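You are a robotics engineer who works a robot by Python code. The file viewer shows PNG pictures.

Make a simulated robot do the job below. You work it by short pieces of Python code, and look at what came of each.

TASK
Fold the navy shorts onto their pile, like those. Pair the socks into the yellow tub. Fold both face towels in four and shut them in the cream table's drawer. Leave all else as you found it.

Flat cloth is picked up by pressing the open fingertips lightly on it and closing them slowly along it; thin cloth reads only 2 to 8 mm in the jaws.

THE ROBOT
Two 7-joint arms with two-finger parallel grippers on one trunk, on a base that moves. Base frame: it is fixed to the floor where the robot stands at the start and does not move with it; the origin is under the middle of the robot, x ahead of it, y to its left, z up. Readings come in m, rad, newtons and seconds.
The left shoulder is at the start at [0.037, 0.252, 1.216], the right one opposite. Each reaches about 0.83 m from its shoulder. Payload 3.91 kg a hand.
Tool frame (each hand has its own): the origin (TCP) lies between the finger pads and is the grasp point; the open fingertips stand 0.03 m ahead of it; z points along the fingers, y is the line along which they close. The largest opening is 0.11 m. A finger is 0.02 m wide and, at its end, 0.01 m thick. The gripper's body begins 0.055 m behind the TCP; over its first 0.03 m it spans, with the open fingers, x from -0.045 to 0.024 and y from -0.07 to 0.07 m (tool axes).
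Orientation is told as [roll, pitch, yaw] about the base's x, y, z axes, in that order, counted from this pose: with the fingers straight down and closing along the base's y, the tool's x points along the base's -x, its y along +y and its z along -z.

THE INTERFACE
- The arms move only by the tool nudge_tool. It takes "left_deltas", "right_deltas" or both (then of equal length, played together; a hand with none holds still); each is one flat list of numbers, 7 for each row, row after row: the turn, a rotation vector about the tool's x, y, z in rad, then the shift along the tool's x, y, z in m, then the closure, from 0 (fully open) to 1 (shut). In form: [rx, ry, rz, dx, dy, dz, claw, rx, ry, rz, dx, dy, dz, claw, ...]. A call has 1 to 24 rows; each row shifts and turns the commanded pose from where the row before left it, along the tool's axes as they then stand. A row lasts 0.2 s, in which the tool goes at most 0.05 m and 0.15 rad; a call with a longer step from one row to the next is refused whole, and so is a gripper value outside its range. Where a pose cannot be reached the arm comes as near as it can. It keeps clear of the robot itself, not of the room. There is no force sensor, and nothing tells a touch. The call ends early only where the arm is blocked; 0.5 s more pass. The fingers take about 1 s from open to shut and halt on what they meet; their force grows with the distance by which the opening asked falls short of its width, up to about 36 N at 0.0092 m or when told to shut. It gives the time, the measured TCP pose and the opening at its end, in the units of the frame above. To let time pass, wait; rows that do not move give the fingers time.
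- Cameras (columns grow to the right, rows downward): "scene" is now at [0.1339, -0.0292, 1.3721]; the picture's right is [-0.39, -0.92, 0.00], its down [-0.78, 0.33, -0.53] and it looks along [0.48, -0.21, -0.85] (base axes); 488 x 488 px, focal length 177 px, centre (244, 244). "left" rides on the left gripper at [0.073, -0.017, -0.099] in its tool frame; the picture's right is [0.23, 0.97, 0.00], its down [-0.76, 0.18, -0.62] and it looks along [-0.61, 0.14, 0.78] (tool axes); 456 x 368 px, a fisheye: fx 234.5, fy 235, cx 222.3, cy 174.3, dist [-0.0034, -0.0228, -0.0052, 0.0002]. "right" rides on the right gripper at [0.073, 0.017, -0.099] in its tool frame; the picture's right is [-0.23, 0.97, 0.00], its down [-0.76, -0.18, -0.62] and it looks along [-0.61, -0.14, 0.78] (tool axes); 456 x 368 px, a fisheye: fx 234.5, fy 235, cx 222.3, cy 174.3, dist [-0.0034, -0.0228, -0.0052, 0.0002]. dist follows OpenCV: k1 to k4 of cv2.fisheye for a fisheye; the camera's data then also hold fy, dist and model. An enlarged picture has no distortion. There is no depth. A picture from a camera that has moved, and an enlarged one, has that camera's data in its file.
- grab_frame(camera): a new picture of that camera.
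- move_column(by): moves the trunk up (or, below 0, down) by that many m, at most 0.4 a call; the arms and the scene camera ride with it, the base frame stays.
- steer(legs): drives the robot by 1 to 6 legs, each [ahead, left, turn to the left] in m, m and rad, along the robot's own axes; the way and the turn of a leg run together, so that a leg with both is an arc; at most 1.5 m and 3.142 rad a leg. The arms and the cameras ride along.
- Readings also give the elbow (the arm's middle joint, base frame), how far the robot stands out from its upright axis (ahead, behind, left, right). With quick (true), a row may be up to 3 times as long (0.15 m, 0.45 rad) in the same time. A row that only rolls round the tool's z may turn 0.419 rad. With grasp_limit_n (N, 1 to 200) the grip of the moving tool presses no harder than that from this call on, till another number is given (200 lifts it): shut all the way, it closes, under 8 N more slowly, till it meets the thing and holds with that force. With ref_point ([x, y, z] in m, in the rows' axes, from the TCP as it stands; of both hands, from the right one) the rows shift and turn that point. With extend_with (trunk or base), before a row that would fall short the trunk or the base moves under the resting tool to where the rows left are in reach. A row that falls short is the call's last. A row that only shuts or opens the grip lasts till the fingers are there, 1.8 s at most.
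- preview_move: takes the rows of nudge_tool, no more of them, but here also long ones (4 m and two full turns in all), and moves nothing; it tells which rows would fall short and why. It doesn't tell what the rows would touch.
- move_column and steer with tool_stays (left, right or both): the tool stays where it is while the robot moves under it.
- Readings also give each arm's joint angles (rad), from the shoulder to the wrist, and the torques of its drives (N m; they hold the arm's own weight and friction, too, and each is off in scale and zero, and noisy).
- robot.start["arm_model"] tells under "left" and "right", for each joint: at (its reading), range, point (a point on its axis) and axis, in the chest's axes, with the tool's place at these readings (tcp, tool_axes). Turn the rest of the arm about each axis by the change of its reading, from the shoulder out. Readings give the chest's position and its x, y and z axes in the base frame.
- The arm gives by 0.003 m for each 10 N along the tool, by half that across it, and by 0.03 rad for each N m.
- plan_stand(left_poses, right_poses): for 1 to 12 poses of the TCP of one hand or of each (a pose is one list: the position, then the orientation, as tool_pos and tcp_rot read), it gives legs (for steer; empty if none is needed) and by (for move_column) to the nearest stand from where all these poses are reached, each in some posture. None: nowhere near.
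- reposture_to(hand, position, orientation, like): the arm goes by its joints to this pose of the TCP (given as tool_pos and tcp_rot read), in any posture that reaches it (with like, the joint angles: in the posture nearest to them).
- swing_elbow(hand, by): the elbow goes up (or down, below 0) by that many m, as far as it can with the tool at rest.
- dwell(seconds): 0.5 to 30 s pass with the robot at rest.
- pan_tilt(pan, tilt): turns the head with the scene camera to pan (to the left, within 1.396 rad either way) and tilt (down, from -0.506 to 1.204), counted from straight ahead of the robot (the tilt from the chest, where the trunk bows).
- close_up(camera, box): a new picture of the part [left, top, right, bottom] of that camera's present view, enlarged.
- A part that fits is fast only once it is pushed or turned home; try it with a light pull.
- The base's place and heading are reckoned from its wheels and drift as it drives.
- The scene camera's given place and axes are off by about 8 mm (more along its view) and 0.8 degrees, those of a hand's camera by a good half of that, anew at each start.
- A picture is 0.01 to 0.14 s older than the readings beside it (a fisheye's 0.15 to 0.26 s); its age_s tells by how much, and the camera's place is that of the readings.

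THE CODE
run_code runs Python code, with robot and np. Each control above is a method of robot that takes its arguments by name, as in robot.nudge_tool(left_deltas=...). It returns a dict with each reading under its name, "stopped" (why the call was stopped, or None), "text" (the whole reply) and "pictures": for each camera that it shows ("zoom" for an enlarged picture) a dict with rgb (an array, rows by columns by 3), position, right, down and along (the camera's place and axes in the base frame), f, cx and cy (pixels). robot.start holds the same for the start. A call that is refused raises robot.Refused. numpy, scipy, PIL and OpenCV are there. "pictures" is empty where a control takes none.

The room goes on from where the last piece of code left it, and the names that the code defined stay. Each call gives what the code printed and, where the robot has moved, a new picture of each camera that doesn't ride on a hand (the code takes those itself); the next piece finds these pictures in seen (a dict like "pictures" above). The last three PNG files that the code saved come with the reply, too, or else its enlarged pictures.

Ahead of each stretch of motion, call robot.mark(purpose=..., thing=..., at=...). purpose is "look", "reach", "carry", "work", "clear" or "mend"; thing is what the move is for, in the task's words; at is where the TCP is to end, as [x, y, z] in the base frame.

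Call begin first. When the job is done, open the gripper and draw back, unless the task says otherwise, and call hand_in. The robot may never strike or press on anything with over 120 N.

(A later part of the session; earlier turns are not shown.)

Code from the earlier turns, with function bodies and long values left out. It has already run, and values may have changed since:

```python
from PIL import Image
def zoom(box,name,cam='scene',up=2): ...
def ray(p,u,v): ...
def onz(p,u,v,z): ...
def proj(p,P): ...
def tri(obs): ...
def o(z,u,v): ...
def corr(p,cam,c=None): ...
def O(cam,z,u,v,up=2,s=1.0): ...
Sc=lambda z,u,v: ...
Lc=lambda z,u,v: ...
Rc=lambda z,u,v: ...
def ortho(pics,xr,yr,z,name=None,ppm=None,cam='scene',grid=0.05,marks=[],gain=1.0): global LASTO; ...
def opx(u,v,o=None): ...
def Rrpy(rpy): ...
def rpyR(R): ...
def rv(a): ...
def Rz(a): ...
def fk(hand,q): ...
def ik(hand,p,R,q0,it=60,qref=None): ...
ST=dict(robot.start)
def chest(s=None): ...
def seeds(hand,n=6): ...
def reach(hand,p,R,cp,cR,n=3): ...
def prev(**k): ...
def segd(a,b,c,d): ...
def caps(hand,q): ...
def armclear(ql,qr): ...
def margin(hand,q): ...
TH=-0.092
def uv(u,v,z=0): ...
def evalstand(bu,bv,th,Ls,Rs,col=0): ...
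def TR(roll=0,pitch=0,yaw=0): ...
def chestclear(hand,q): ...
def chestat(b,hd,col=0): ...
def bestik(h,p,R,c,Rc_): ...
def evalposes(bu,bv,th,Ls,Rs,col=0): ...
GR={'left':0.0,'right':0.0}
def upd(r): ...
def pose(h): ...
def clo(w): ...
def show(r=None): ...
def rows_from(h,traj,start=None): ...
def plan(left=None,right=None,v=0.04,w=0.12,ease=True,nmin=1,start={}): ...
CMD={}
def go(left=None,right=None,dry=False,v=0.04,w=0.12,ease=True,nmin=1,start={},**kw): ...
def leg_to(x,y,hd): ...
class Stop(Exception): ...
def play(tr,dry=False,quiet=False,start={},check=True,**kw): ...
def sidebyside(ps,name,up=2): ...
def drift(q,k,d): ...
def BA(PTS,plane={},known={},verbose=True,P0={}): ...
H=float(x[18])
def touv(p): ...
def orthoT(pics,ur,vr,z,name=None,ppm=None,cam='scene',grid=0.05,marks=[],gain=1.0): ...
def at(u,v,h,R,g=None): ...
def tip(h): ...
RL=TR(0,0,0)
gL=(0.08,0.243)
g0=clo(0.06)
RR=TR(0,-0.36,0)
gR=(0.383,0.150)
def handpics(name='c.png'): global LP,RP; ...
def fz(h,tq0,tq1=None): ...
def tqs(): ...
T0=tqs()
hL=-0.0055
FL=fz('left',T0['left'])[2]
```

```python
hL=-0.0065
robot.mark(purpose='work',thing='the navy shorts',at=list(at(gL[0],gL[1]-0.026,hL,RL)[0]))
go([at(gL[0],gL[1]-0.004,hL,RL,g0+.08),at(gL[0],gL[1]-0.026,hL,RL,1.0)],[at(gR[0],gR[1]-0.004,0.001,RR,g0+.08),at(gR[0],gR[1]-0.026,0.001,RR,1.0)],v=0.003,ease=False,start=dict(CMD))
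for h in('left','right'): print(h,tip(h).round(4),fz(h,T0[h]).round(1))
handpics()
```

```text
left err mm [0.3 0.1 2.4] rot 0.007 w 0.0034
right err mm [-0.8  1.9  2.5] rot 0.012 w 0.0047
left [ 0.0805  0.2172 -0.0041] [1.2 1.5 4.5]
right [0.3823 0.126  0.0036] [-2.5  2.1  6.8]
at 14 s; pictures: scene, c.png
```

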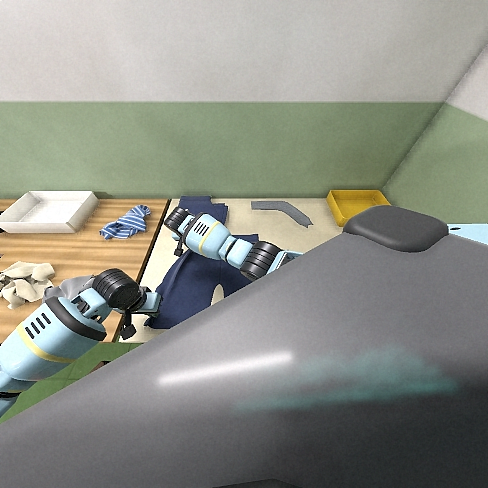

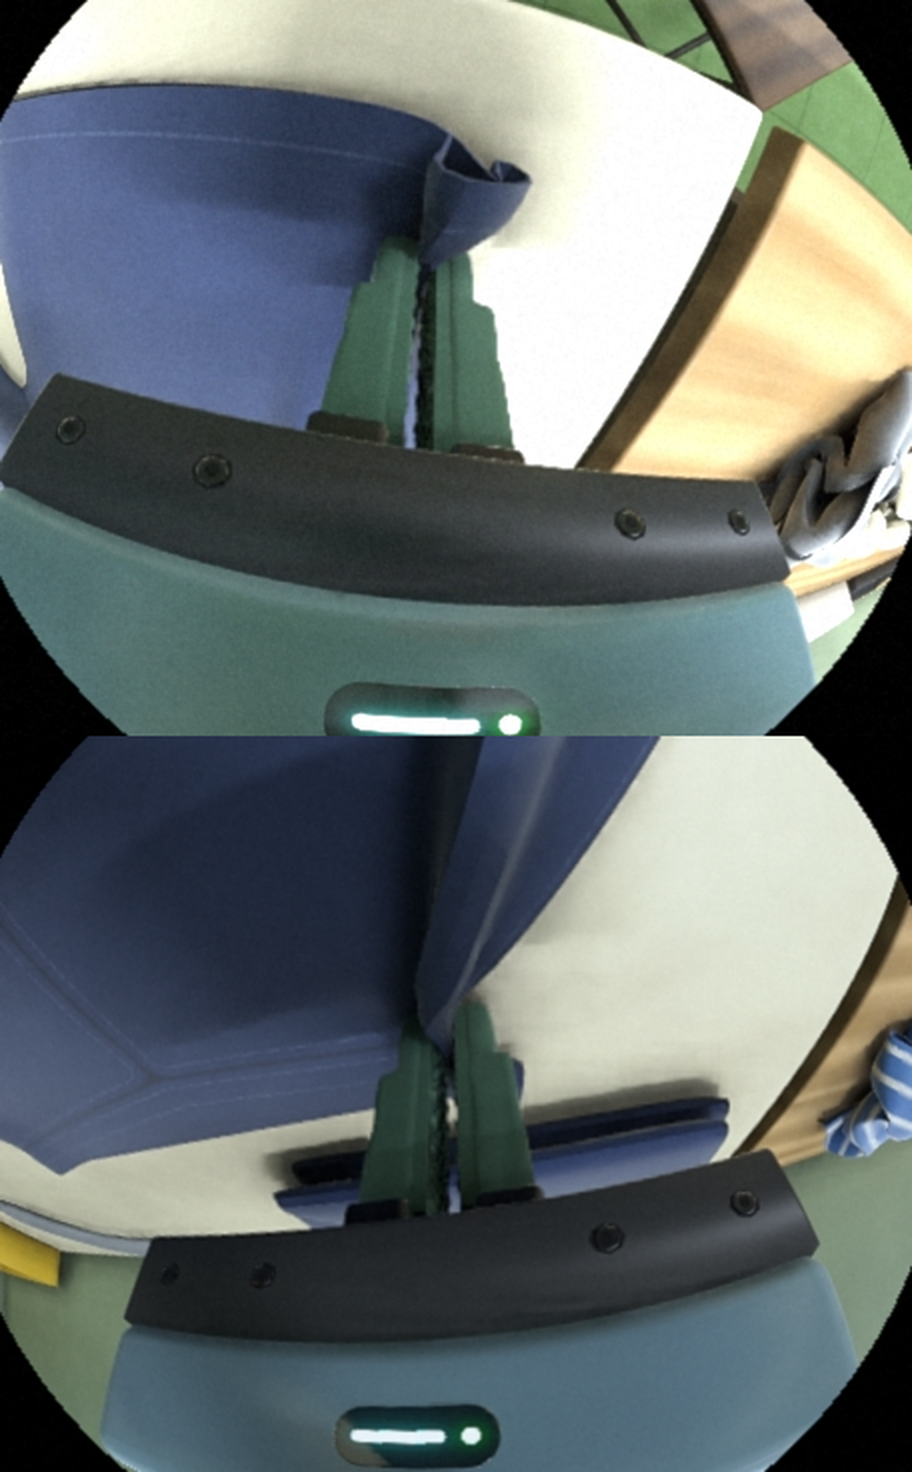

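```python
Lw=[at(0.08,0.205,0.045,TR(0.03,0,0),1),at(0.08,0.165,0.10,TR(0.12,-.03,0),1),at(0.082,0.105,0.14,TR(0.25,-.08,0),1)]
Rw=[at(0.383,0.117,0.025,TR(0.05,-.36,0),1),at(0.383,0.105,0.045,TR(0.15,-.36,0),1),at(0.382,0.09,0.062,TR(0.25,-.34,0),1)]
robot.mark(purpose='work',thing='the navy shorts',at=list(Lw[-1][0]))
go(Lw,Rw,v=0.025,start=dict(CMD)); show(); handpics()
z=zoom([105,180,295,370],'a.png')
```

```text
left err mm [-0.7 -0.3 -0.5] rot 0.003 w 0.0034
right err mm [-1.  -0.6 -1.5] rot 0.006 w 0.0047
t 16.4 stop None base [0.3417, 0.2537, 0.433] chest [0.3526, 0.2566, 1.2218]
  left [0.6497, 0.4336, 0.9533] [0.251, -0.082, -0.094] w 0.0034 q [1.606, 0.262, -1.578, 2.03, 1.147, -1.824, 1.218] tq [16.1, -0.77, 6.24, 0.45, -0.06, -0.45, 0.11]
  right [0.9395, 0.3915, 0.8727] [0.253, -0.337, -0.089] w 0.0047 q [0.935, 0.042, -0.426, 1.365, 0.18, -1.529, 0.899] tq [18.22, -1.3, 2.66, 8.19, -0.29, 0.48, 0.02]
at 17 s; pictures: scene, c.png, a.png
```

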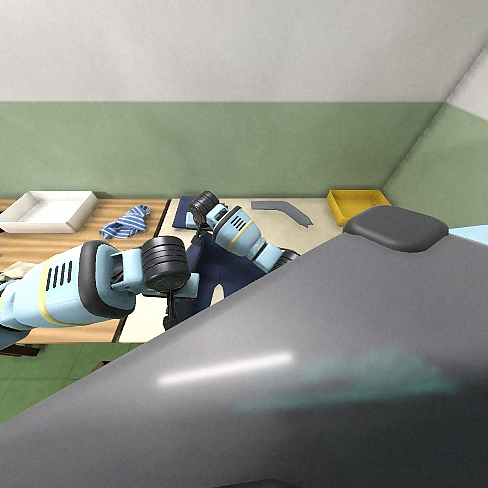

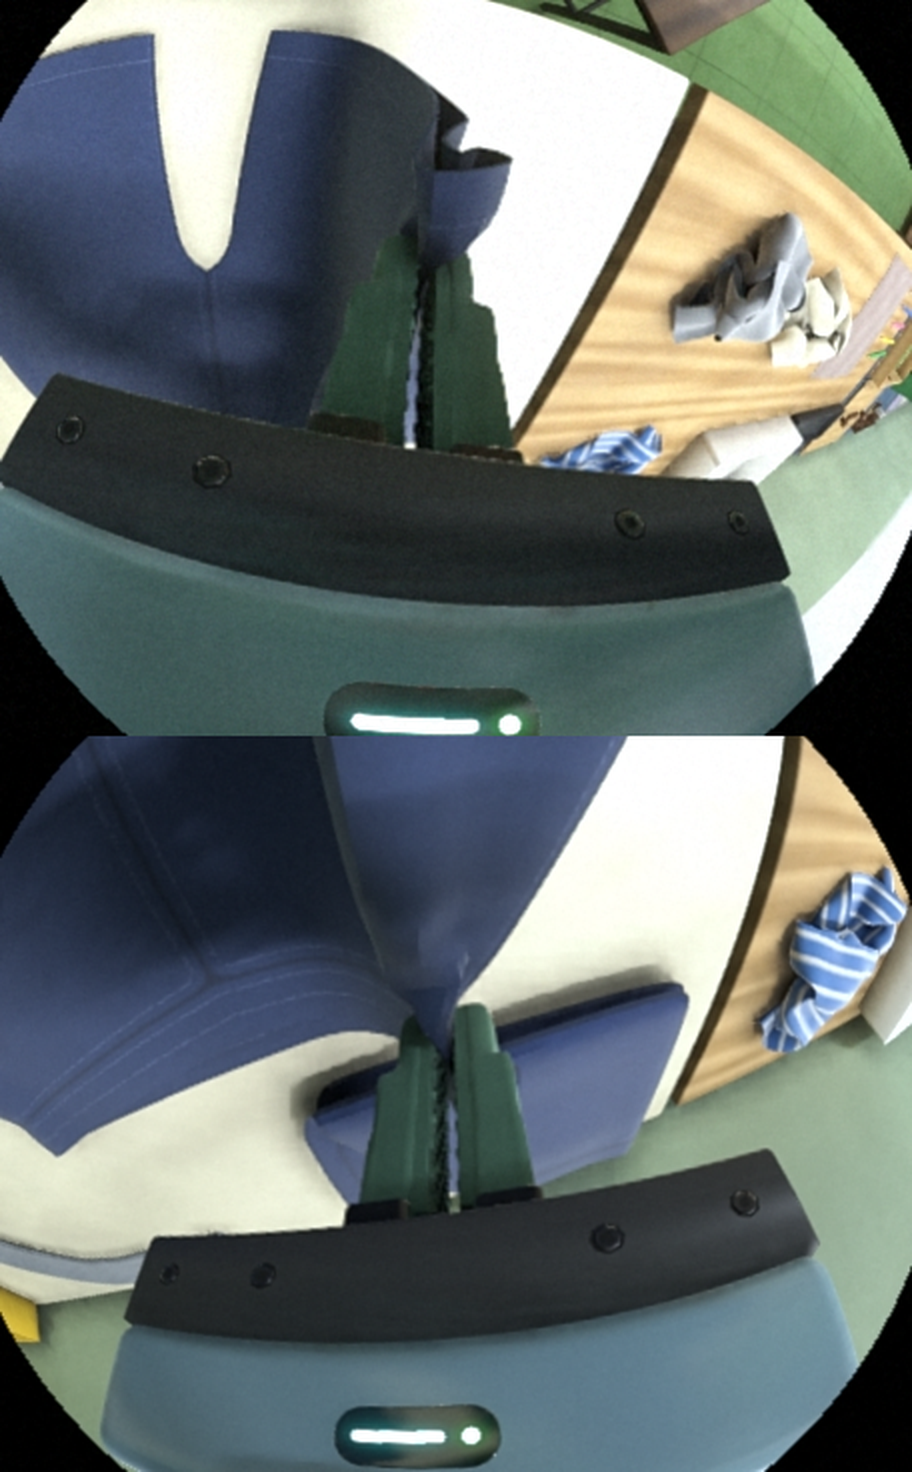

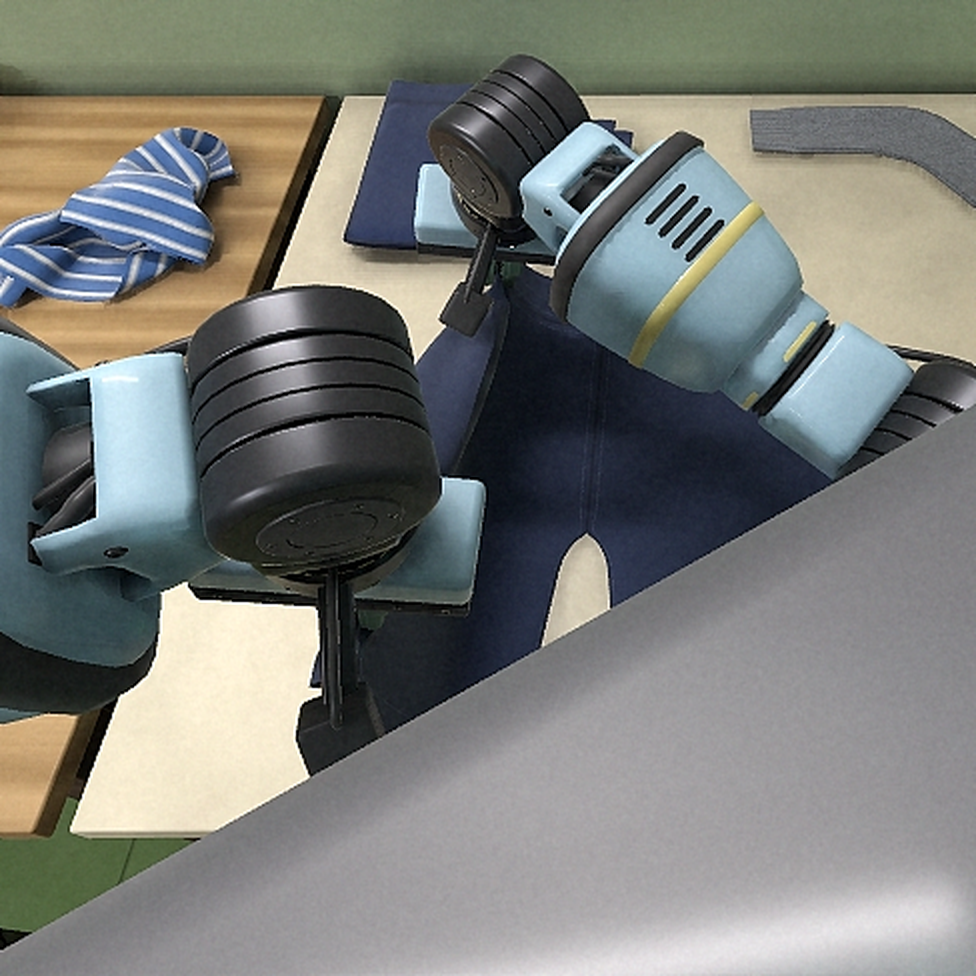

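```python
dv=0.18
for ro,pi in ((0.5,-0.15),(0.45,-0.2),(0.4,-0.3),(0.5,-0.3),(0.6,-0.35)):
    Lw=[at(0.08,-0.15+dv,0.085,TR(ro*.8,pi*.7,0),1),at(0.08,-0.195+dv,0.02,TR(ro,pi,0),1),at(0.08,-0.225+dv,0.05,TR(ro,pi,0),.7)]
    Rw=[at(0.383,-0.097+dv,0.04,TR(0.42,-.33,0),1),at(0.383,-0.104+dv,0.02,TR(0.55,-.3,0),1),at(0.383,-0.13+dv,0.05,TR(0.55,-.3,0),.7)]
    print(ro,pi); go(Lw,Rw,dry=True,v=0.025)
```

```text
0.5 -0.15
11 rows: every row is in reach
0.45 -0.2
10 rows: every row is in reach
0.4 -0.3
10 rows: every row is in reach
0.5 -0.3
11 rows: every row is in reach
0.6 -0.35
11 rows: left hand would fall short: row 10, 11 (row 10: the arm would meet the robot's body; short by 0.017 m and 0.0 rad; no clear posture reaches the last pose from here; it does with the base -0.071 m ahead and -0.071 to the left; it does with the tool turned by [-0.244, 0.017, -0.087] rad about the base axes; with extend_with the robot looks for a place from which the rows are in reach)
at 17 s; pictures: scene
```

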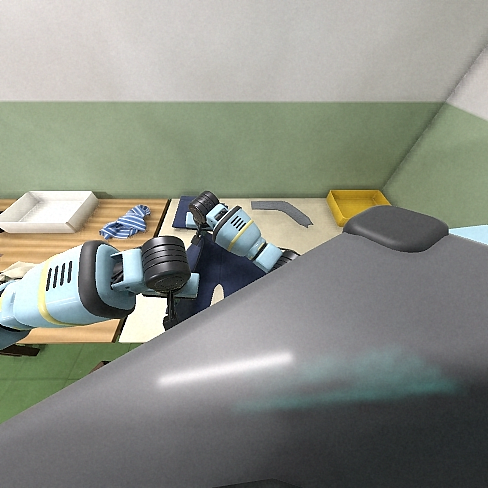

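```python
bx,by,bh=ST['robot x, y, heading']; d=Rz(TH)@np.array([0,-dv,0])
robot.mark(purpose='work',thing='the navy shorts',at=list(pose('left')[0]+d))
r=upd(robot.steer(legs=[leg_to(bx+d[0],by+d[1],bh)])); show()
print(tip('left'),tip('right')); handpics()
z6=zoom([60,170,260,370],'a.png')
orthoT([z6],(-0.05,0.72),(-0.35,0.35),H+0.006,'b.png',ppm=1200,gain=1.4);
```

```text
t 19.0 stop None base [0.3246, 0.0734, 0.441] chest [0.3389, 0.0794, 1.2219]
  left [0.6353, 0.2579, 0.9533] [0.251, -0.084, -0.091] w 0.0034 q [1.604, 0.262, -1.576, 2.03, 1.145, -1.824, 1.218] tq [15.46, -1.4, 6.02, 0.37, -0.14, -0.44, 0.14]
  right [0.9258, 0.2177, 0.8732] [0.253, -0.338, -0.085] w 0.0047 q [0.937, 0.042, -0.428, 1.363, 0.18, -1.529, 0.899] tq [17.09, -1.76, 3.1, 8.16, -0.09, 0.6, -0.05]
[ 0.0831947  -0.07159258  0.13951403] [ 0.38330719 -0.08481135  0.0609699 ]
at 19 s; pictures: scene, c.png, a.png, b.png
```

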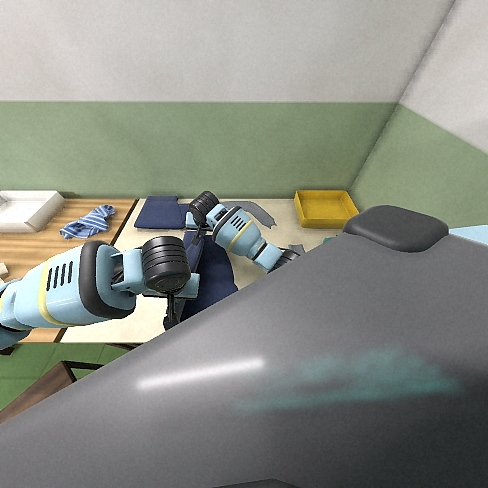

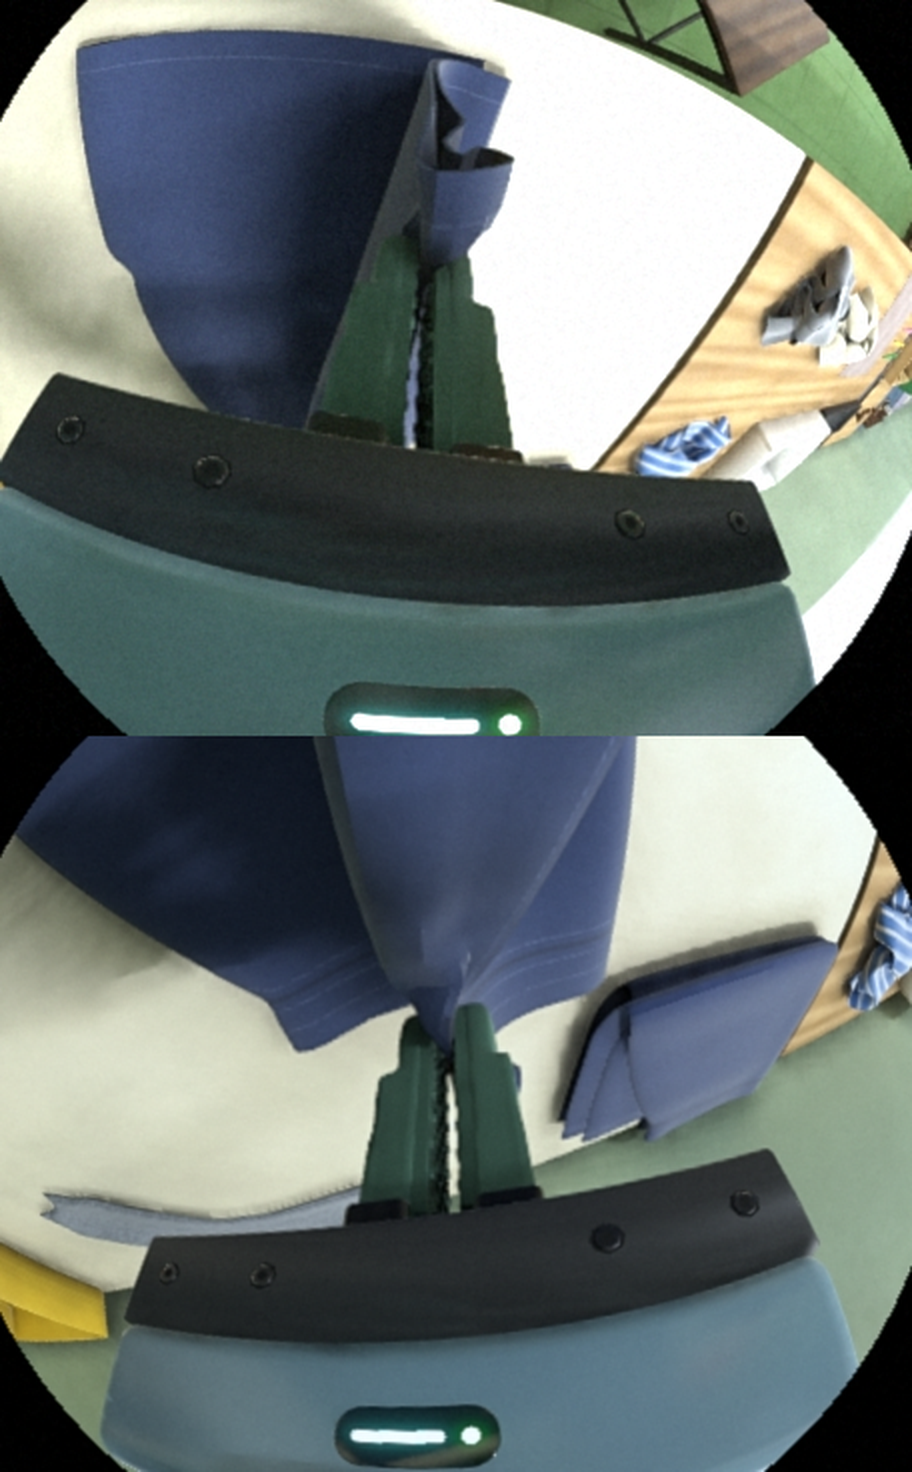

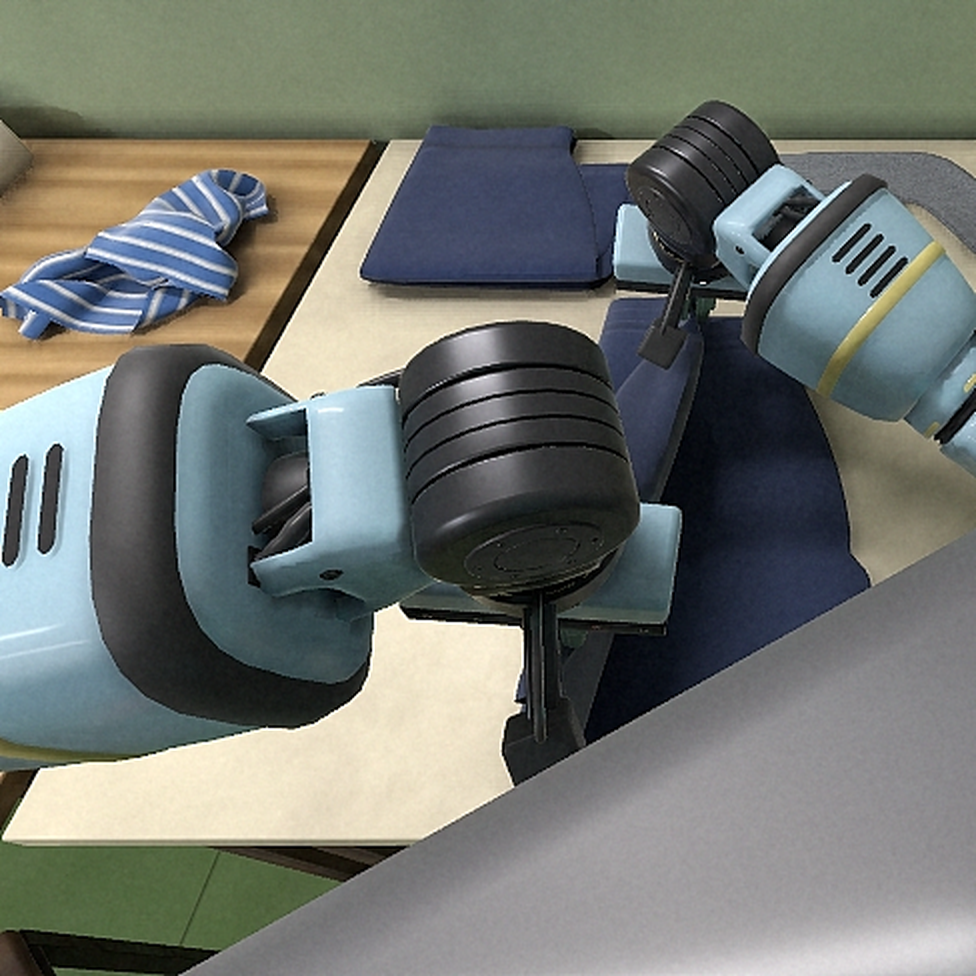

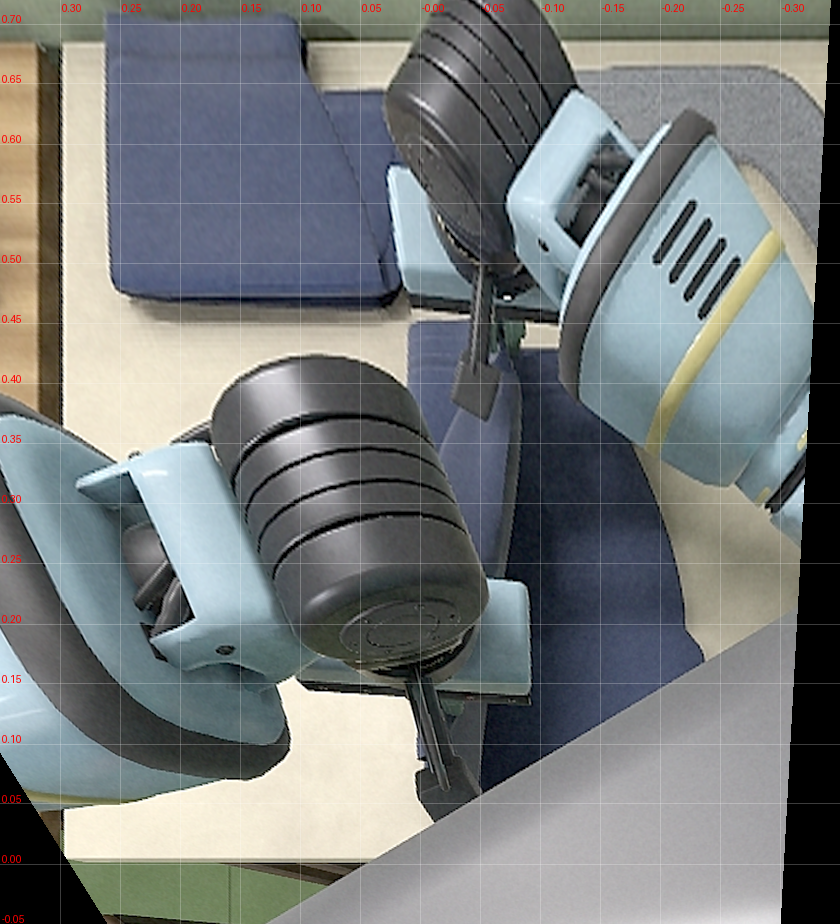

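```python
Lw=[at(0.081,-0.145,0.095,TR(0.4,-.11,0),1),at(0.08,-0.2,0.022,TR(0.5,-.15,0),1)]
Rw=[at(0.383,-0.098,0.042,TR(0.42,-.33,0),1),at(0.383,-0.108,0.02,TR(0.55,-.3,0),1)]
robot.mark(purpose='work',thing='the navy shorts',at=list(Lw[-1][0]))
go(Lw,Rw,v=0.025); show(); handpics()
z7=zoom([100,170,290,360],'a.png')
```

```text
left err mm [ 1.   0.3 -0.3] rot 0.007 w 0.0034
right err mm [-0.   0.3 -0.2] rot 0.004 w 0.0047
t 21.4 stop None base [0.3246, 0.0732, 0.441] chest [0.339, 0.0798, 1.2216]
  left [0.6192, 0.1239, 0.8326] [0.501, -0.156, -0.089] w 0.0034 q [1.522, -0.298, -2.007, 1.599, 1.04, -1.761, 1.548] tq [12.46, -3.43, 5.94, 0.85, 0.04, -0.43, 0.02]
  right [0.9246, 0.1867, 0.8291] [0.546, -0.3, -0.093] w 0.0047 q [0.749, 0.136, -0.288, 1.443, 0.44, -1.253, 0.717] tq [16.11, 0.19, 2.86, 8.17, 0.04, 0.86, 0.01]
at 22 s; pictures: scene, c.png, a.png
```

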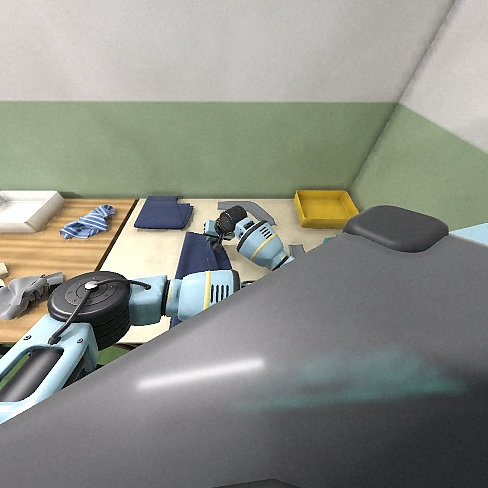

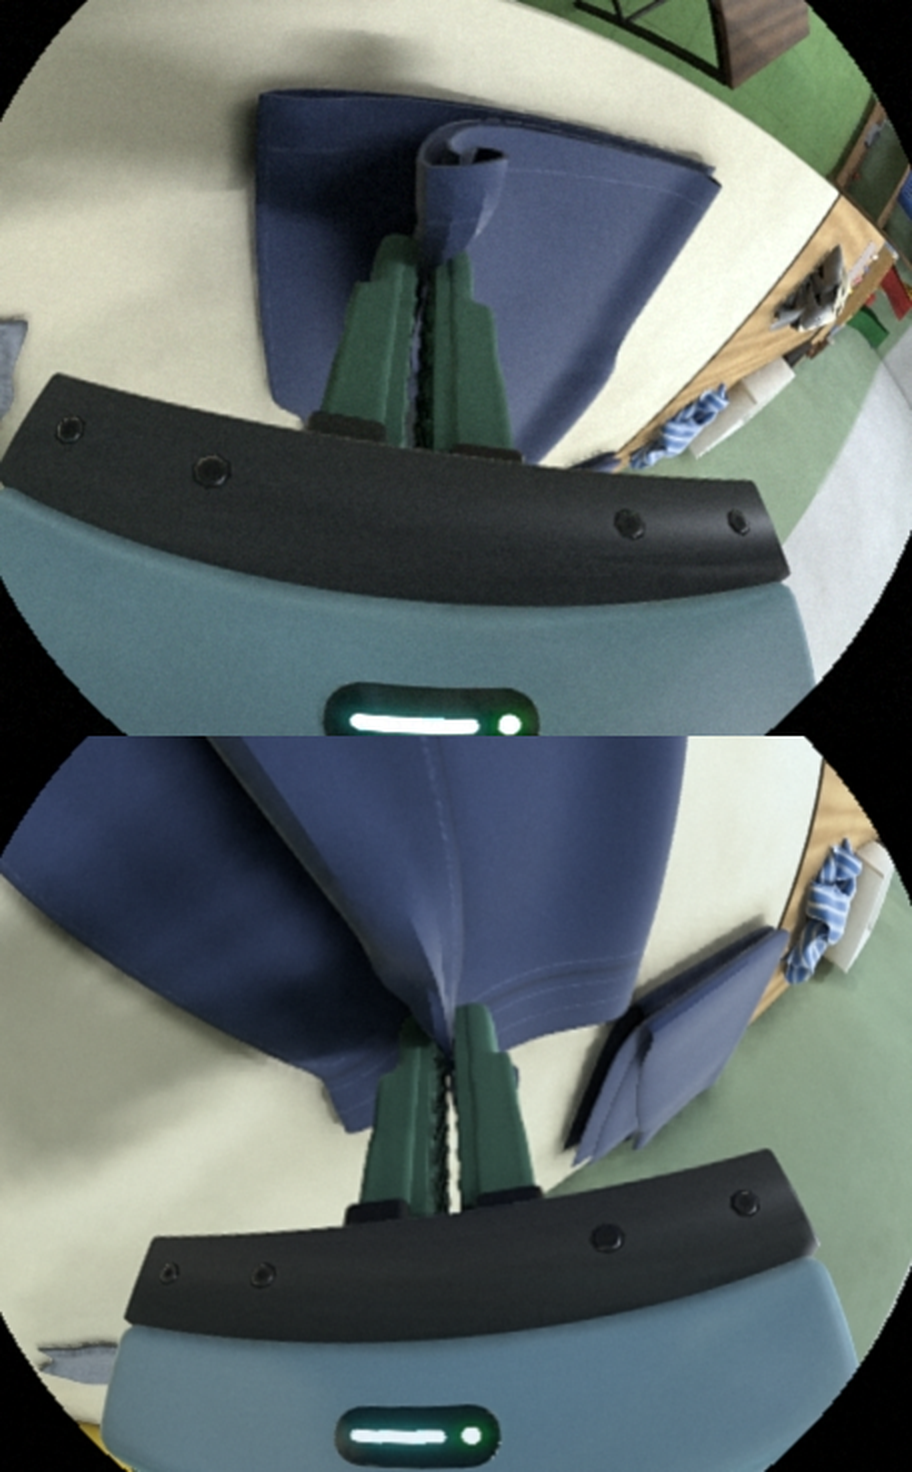

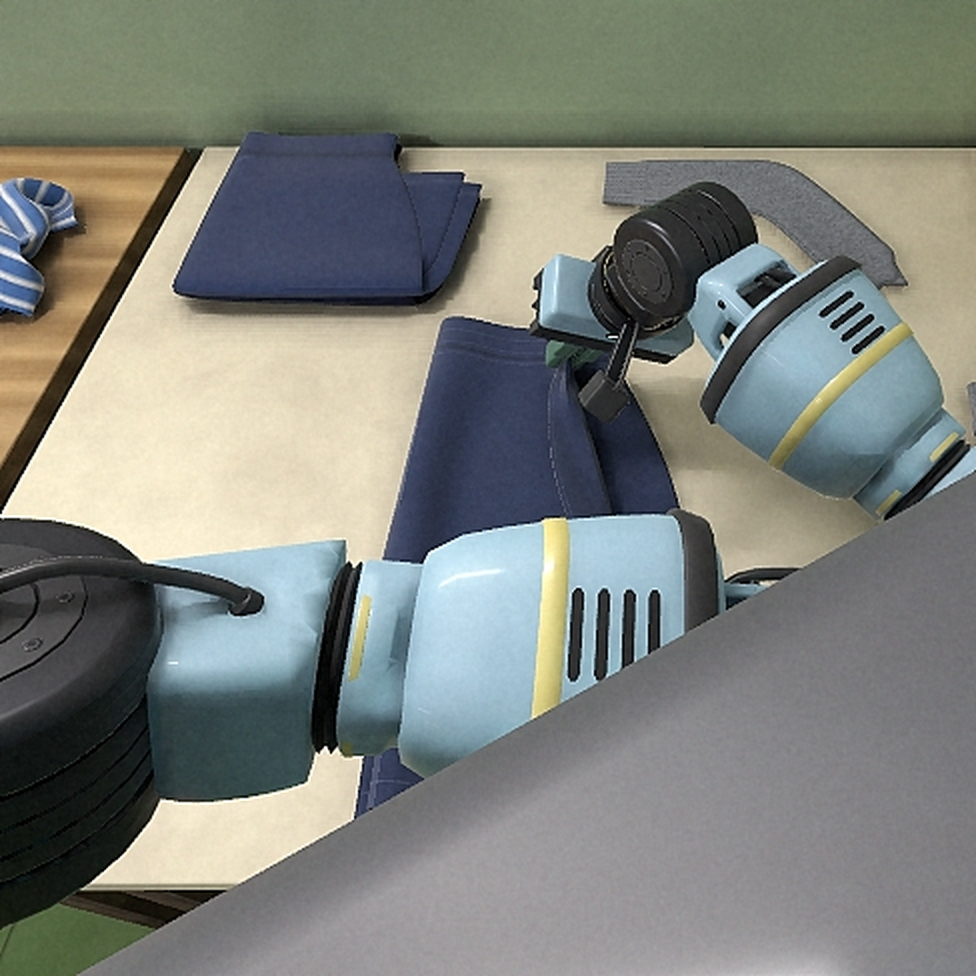

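```python
def rel(h,d,g=None,R=None,base=None):
    p,R0_=base or pose(h); return (p+R0_@np.array(d),R0_ if R is None else R,g)
robot.mark(purpose='clear',thing='the navy shorts',at=list(rel('left',[0,0.012,-0.008])[0]))
go([rel('left',[0,0.012,-0.008],clo(0.05))],[rel('right',[0,0.012,-0.008],clo(0.05))],nmin=4,ease=False); handpics()
z7=zoom([100,170,290,360],'a.png')
```

```text
left err mm [-0.7 -0.5  0.4] rot 0.007 w 0.0496
right err mm [ 0.2 -0.3  0.5] rot 0.0 w 0.0499
at 23 s; pictures: scene, c.png, a.png
```

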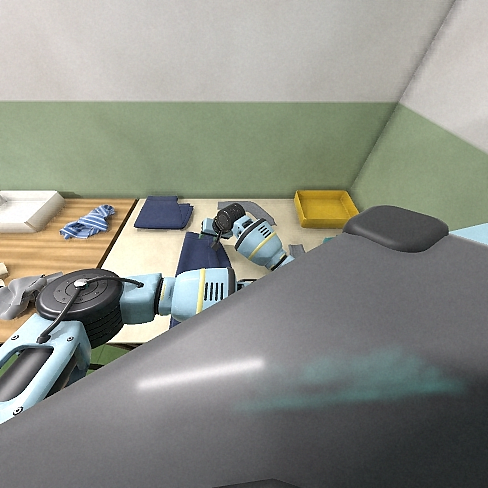

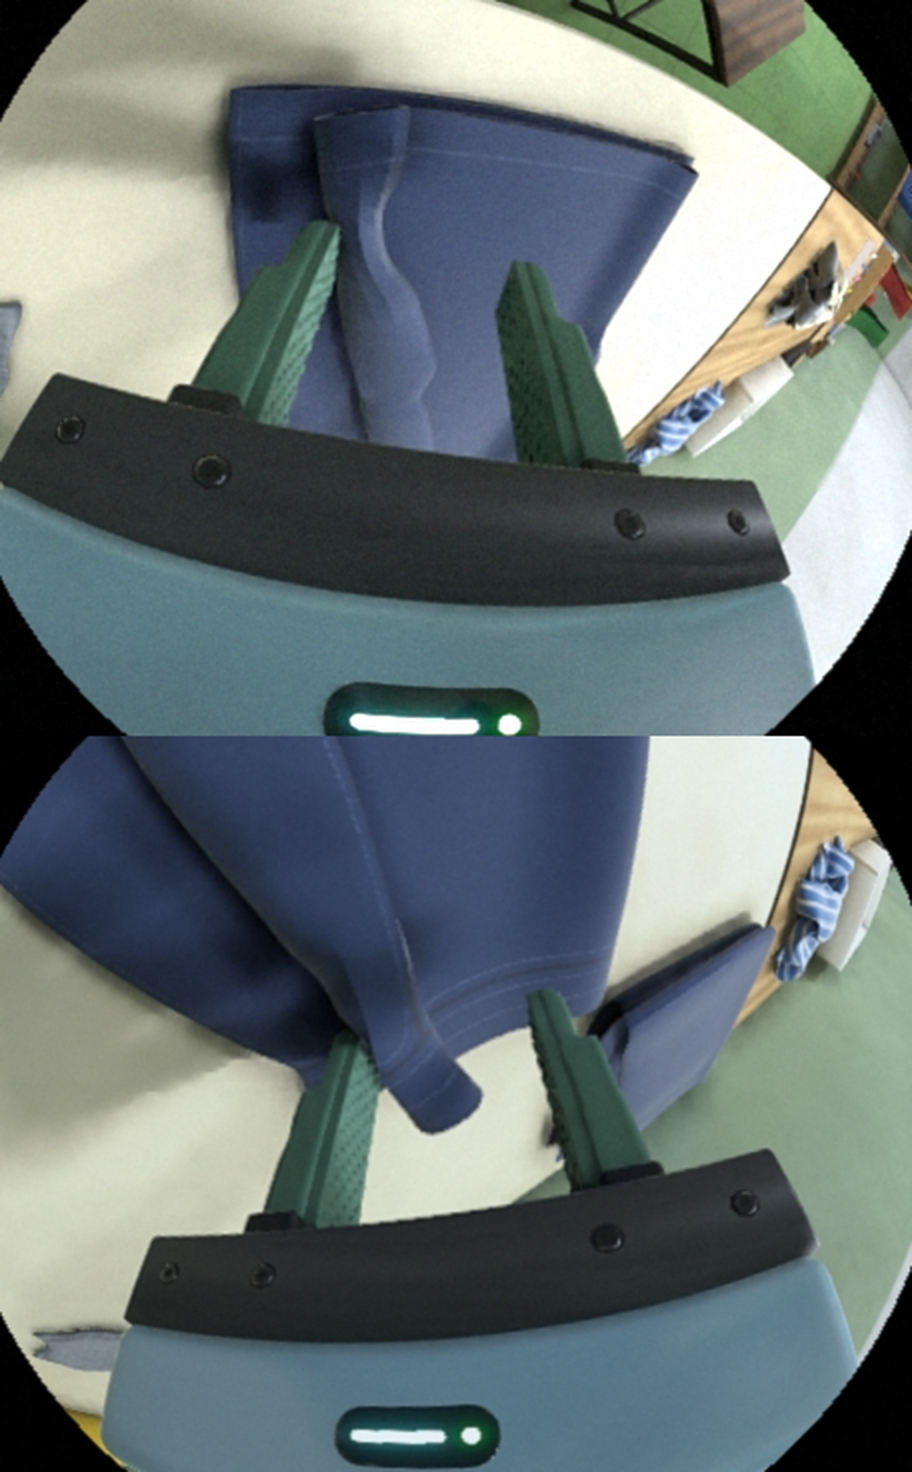

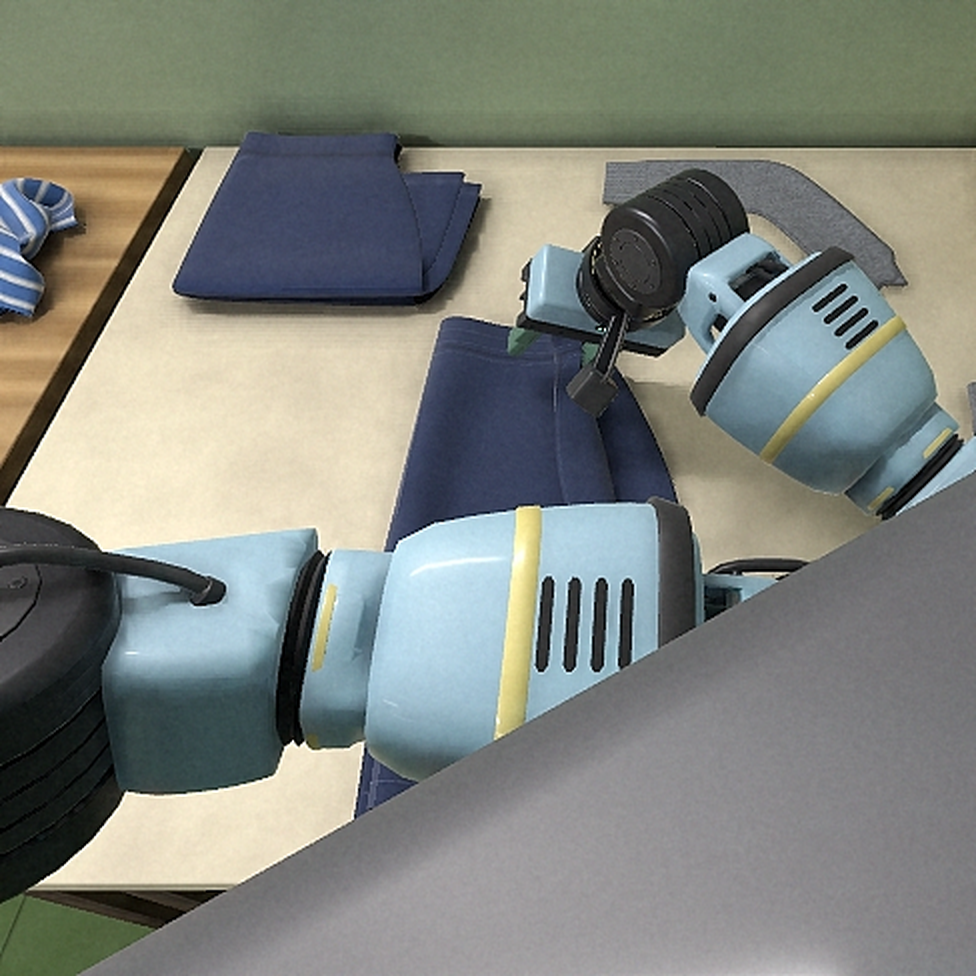

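```python
print(tip('left'),tip('right'),GR)
def atf(u,v,h,R,w,side=1):
    """pose that puts the pad tip of one finger (side +1: the +y one) at u,v,h"""
    p,_,_=at(u,v,h,R); return (p-side*R[:,1]*w/2,R,clo(w))
Lw=[atf(0.10,-0.152,0.03,TR(0.15,-.12,0),0.08),atf(0.115,-0.16,0.009,TR(0.0,-.1,0),0.08),atf(0.125,-0.21,0.008,TR(-0.05,-.1,0),0.07),atf(0.125,-0.255,0.008,TR(-0.1,-.1,0),0.06),atf(0.125,-0.265,0.04,TR(-0.1,-.1,0),0.06)]
Rw=[atf(0.365,-0.062,0.033,TR(0.15,-.25,0),0.08),atf(0.35,-0.075,0.014,TR(0.0,-.2,0),0.08),atf(0.34,-0.13,0.013,TR(-0.05,-.2,0),0.08),atf(0.335,-0.19,0.013,TR(-0.05,-.2,0),0.08),atf(0.335,-0.21,0.045,TR(-0.05,-.2,0),0.08)]
r=go(Lw,Rw,v=0.02,dry=True)
if 'would fall short' not in r['text']:
    robot.mark(purpose='work',thing='the navy shorts',at=list(Lw[-1][0]))
    go(Lw,Rw,v=0.02); show(); handpics(); z7=zoom([100,170,290,360],'a.png')
```

```text
[ 0.07832725 -0.19361531  0.03467682] [ 0.3793266  -0.10200701  0.03277834] {'left': 0.5454545454545454, 'right': 0.5454545454545454}
14 rows: every row is in reach
left err mm [-0.1  0.3 -1. ] rot 0.006 w 0.0608
right err mm [-0.8  0.1 -1. ] rot 0.004 w 0.0797
t 26.1 stop None base [0.3246, 0.0732, 0.441] chest [0.3388, 0.0798, 1.222]
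  left [0.6564, 0.0425, 0.8565] [-0.096, -0.098, -0.096] w 0.0608 q [1.457, -0.195, -1.747, 1.564, 1.101, -1.363, 1.283] tq [14.15, -4.2, 6.35, 0.88, 0.07, -0.12, 0.04]
  right [0.8658, 0.0665, 0.8602] [-0.047, -0.202, -0.091] w 0.0797 q [0.726, 0.255, -0.377, 1.744, 0.211, -1.955, 0.906] tq [14.31, 1.85, 3.85, 7.21, -0.2, 0.06, -0.01]
at 26 s; pictures: scene, c.png, a.png
```

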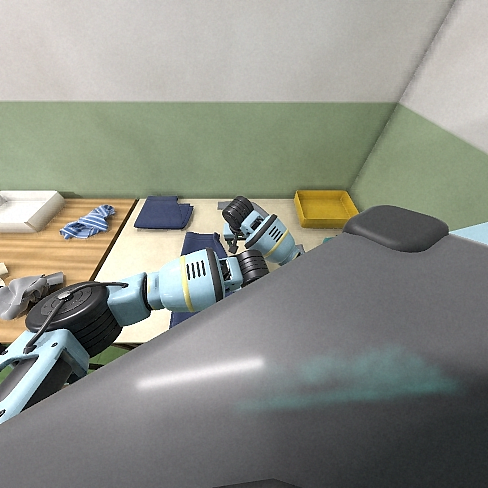

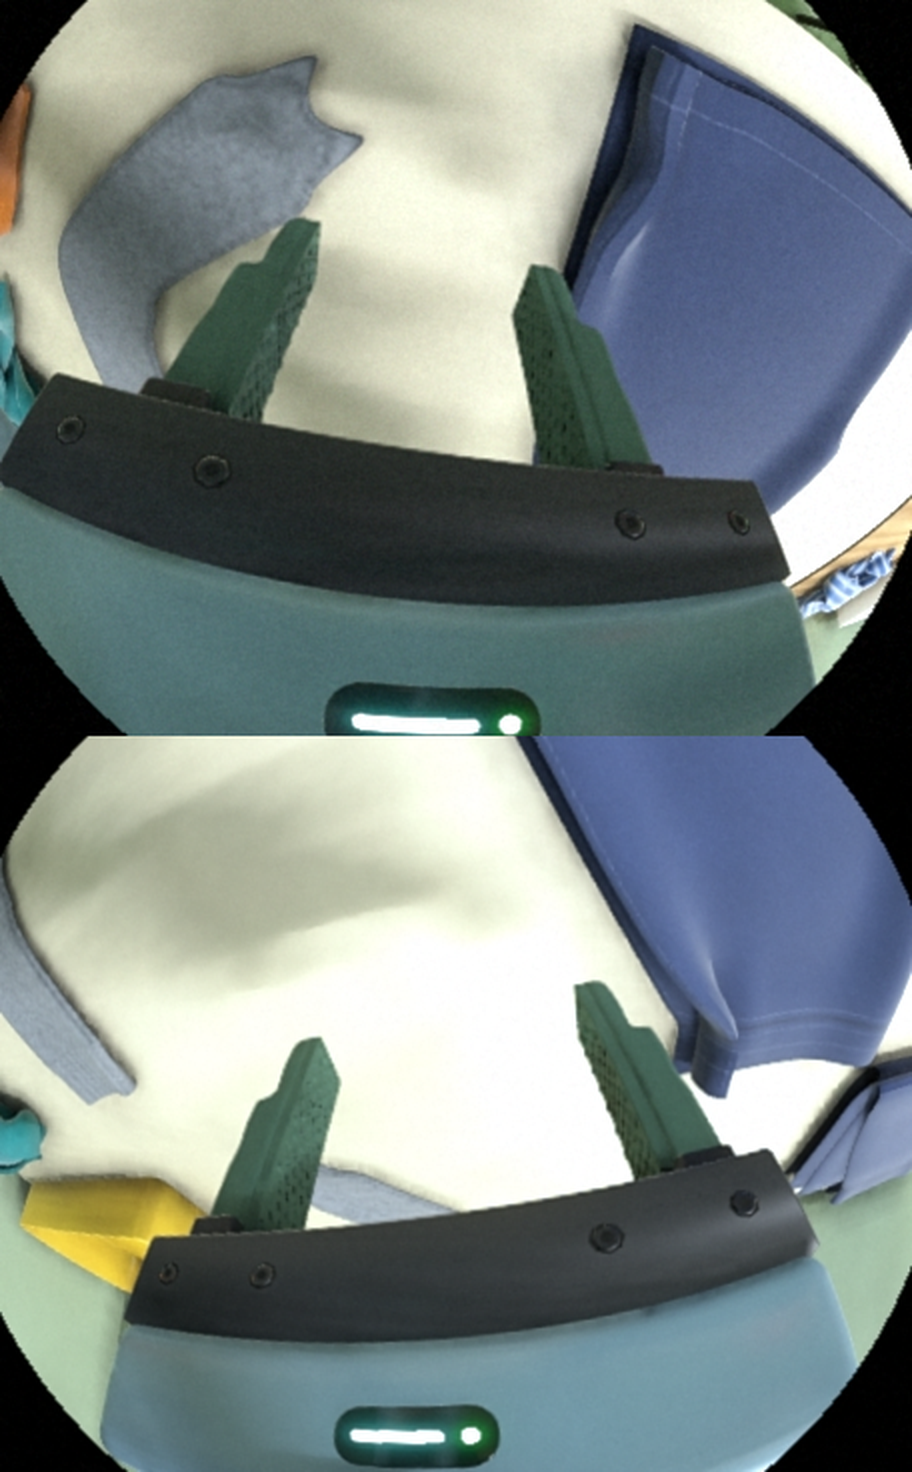

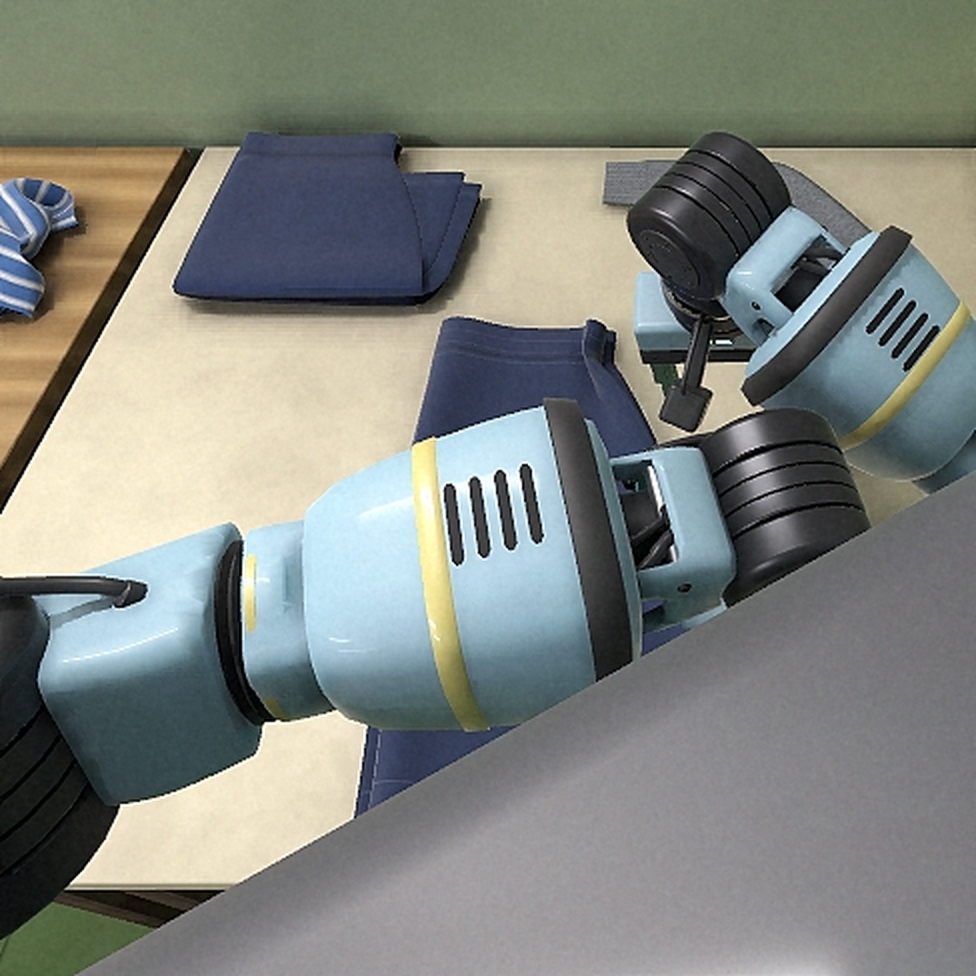

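```python
a=zoom([280,0,400,160],'a.png',cam='left')
b=zoom([300,90,420,200],'b.png',cam='right')
o1=orthoT([('left',LP)],(-0.02,0.48),(-0.33,0.07),H+0.008,'t1.png',ppm=1400,gain=1.2)
o2=orthoT([('right',RP)],(-0.02,0.48),(-0.33,0.07),H+0.008,'t2.png',ppm=1400,gain=1.2)
def hcat(names,out):
    ims=[Image.open(n).convert('RGB') for n in names]; W=sum(i.width for i in ims); Hh=max(i.height for i in ims); im=Image.new('RGB',(W,Hh)); x_=0
    for i in ims: im.paste(i,(x_,0)); x_+=i.width
    im.save(out)
hcat(['t1.png','t2.png'],'c.png'); hcat(['a.png'],'a.png'); hcat(['b.png'],'b.png')
```

```text
at 26 s; pictures: c.png, a.png, b.png
```

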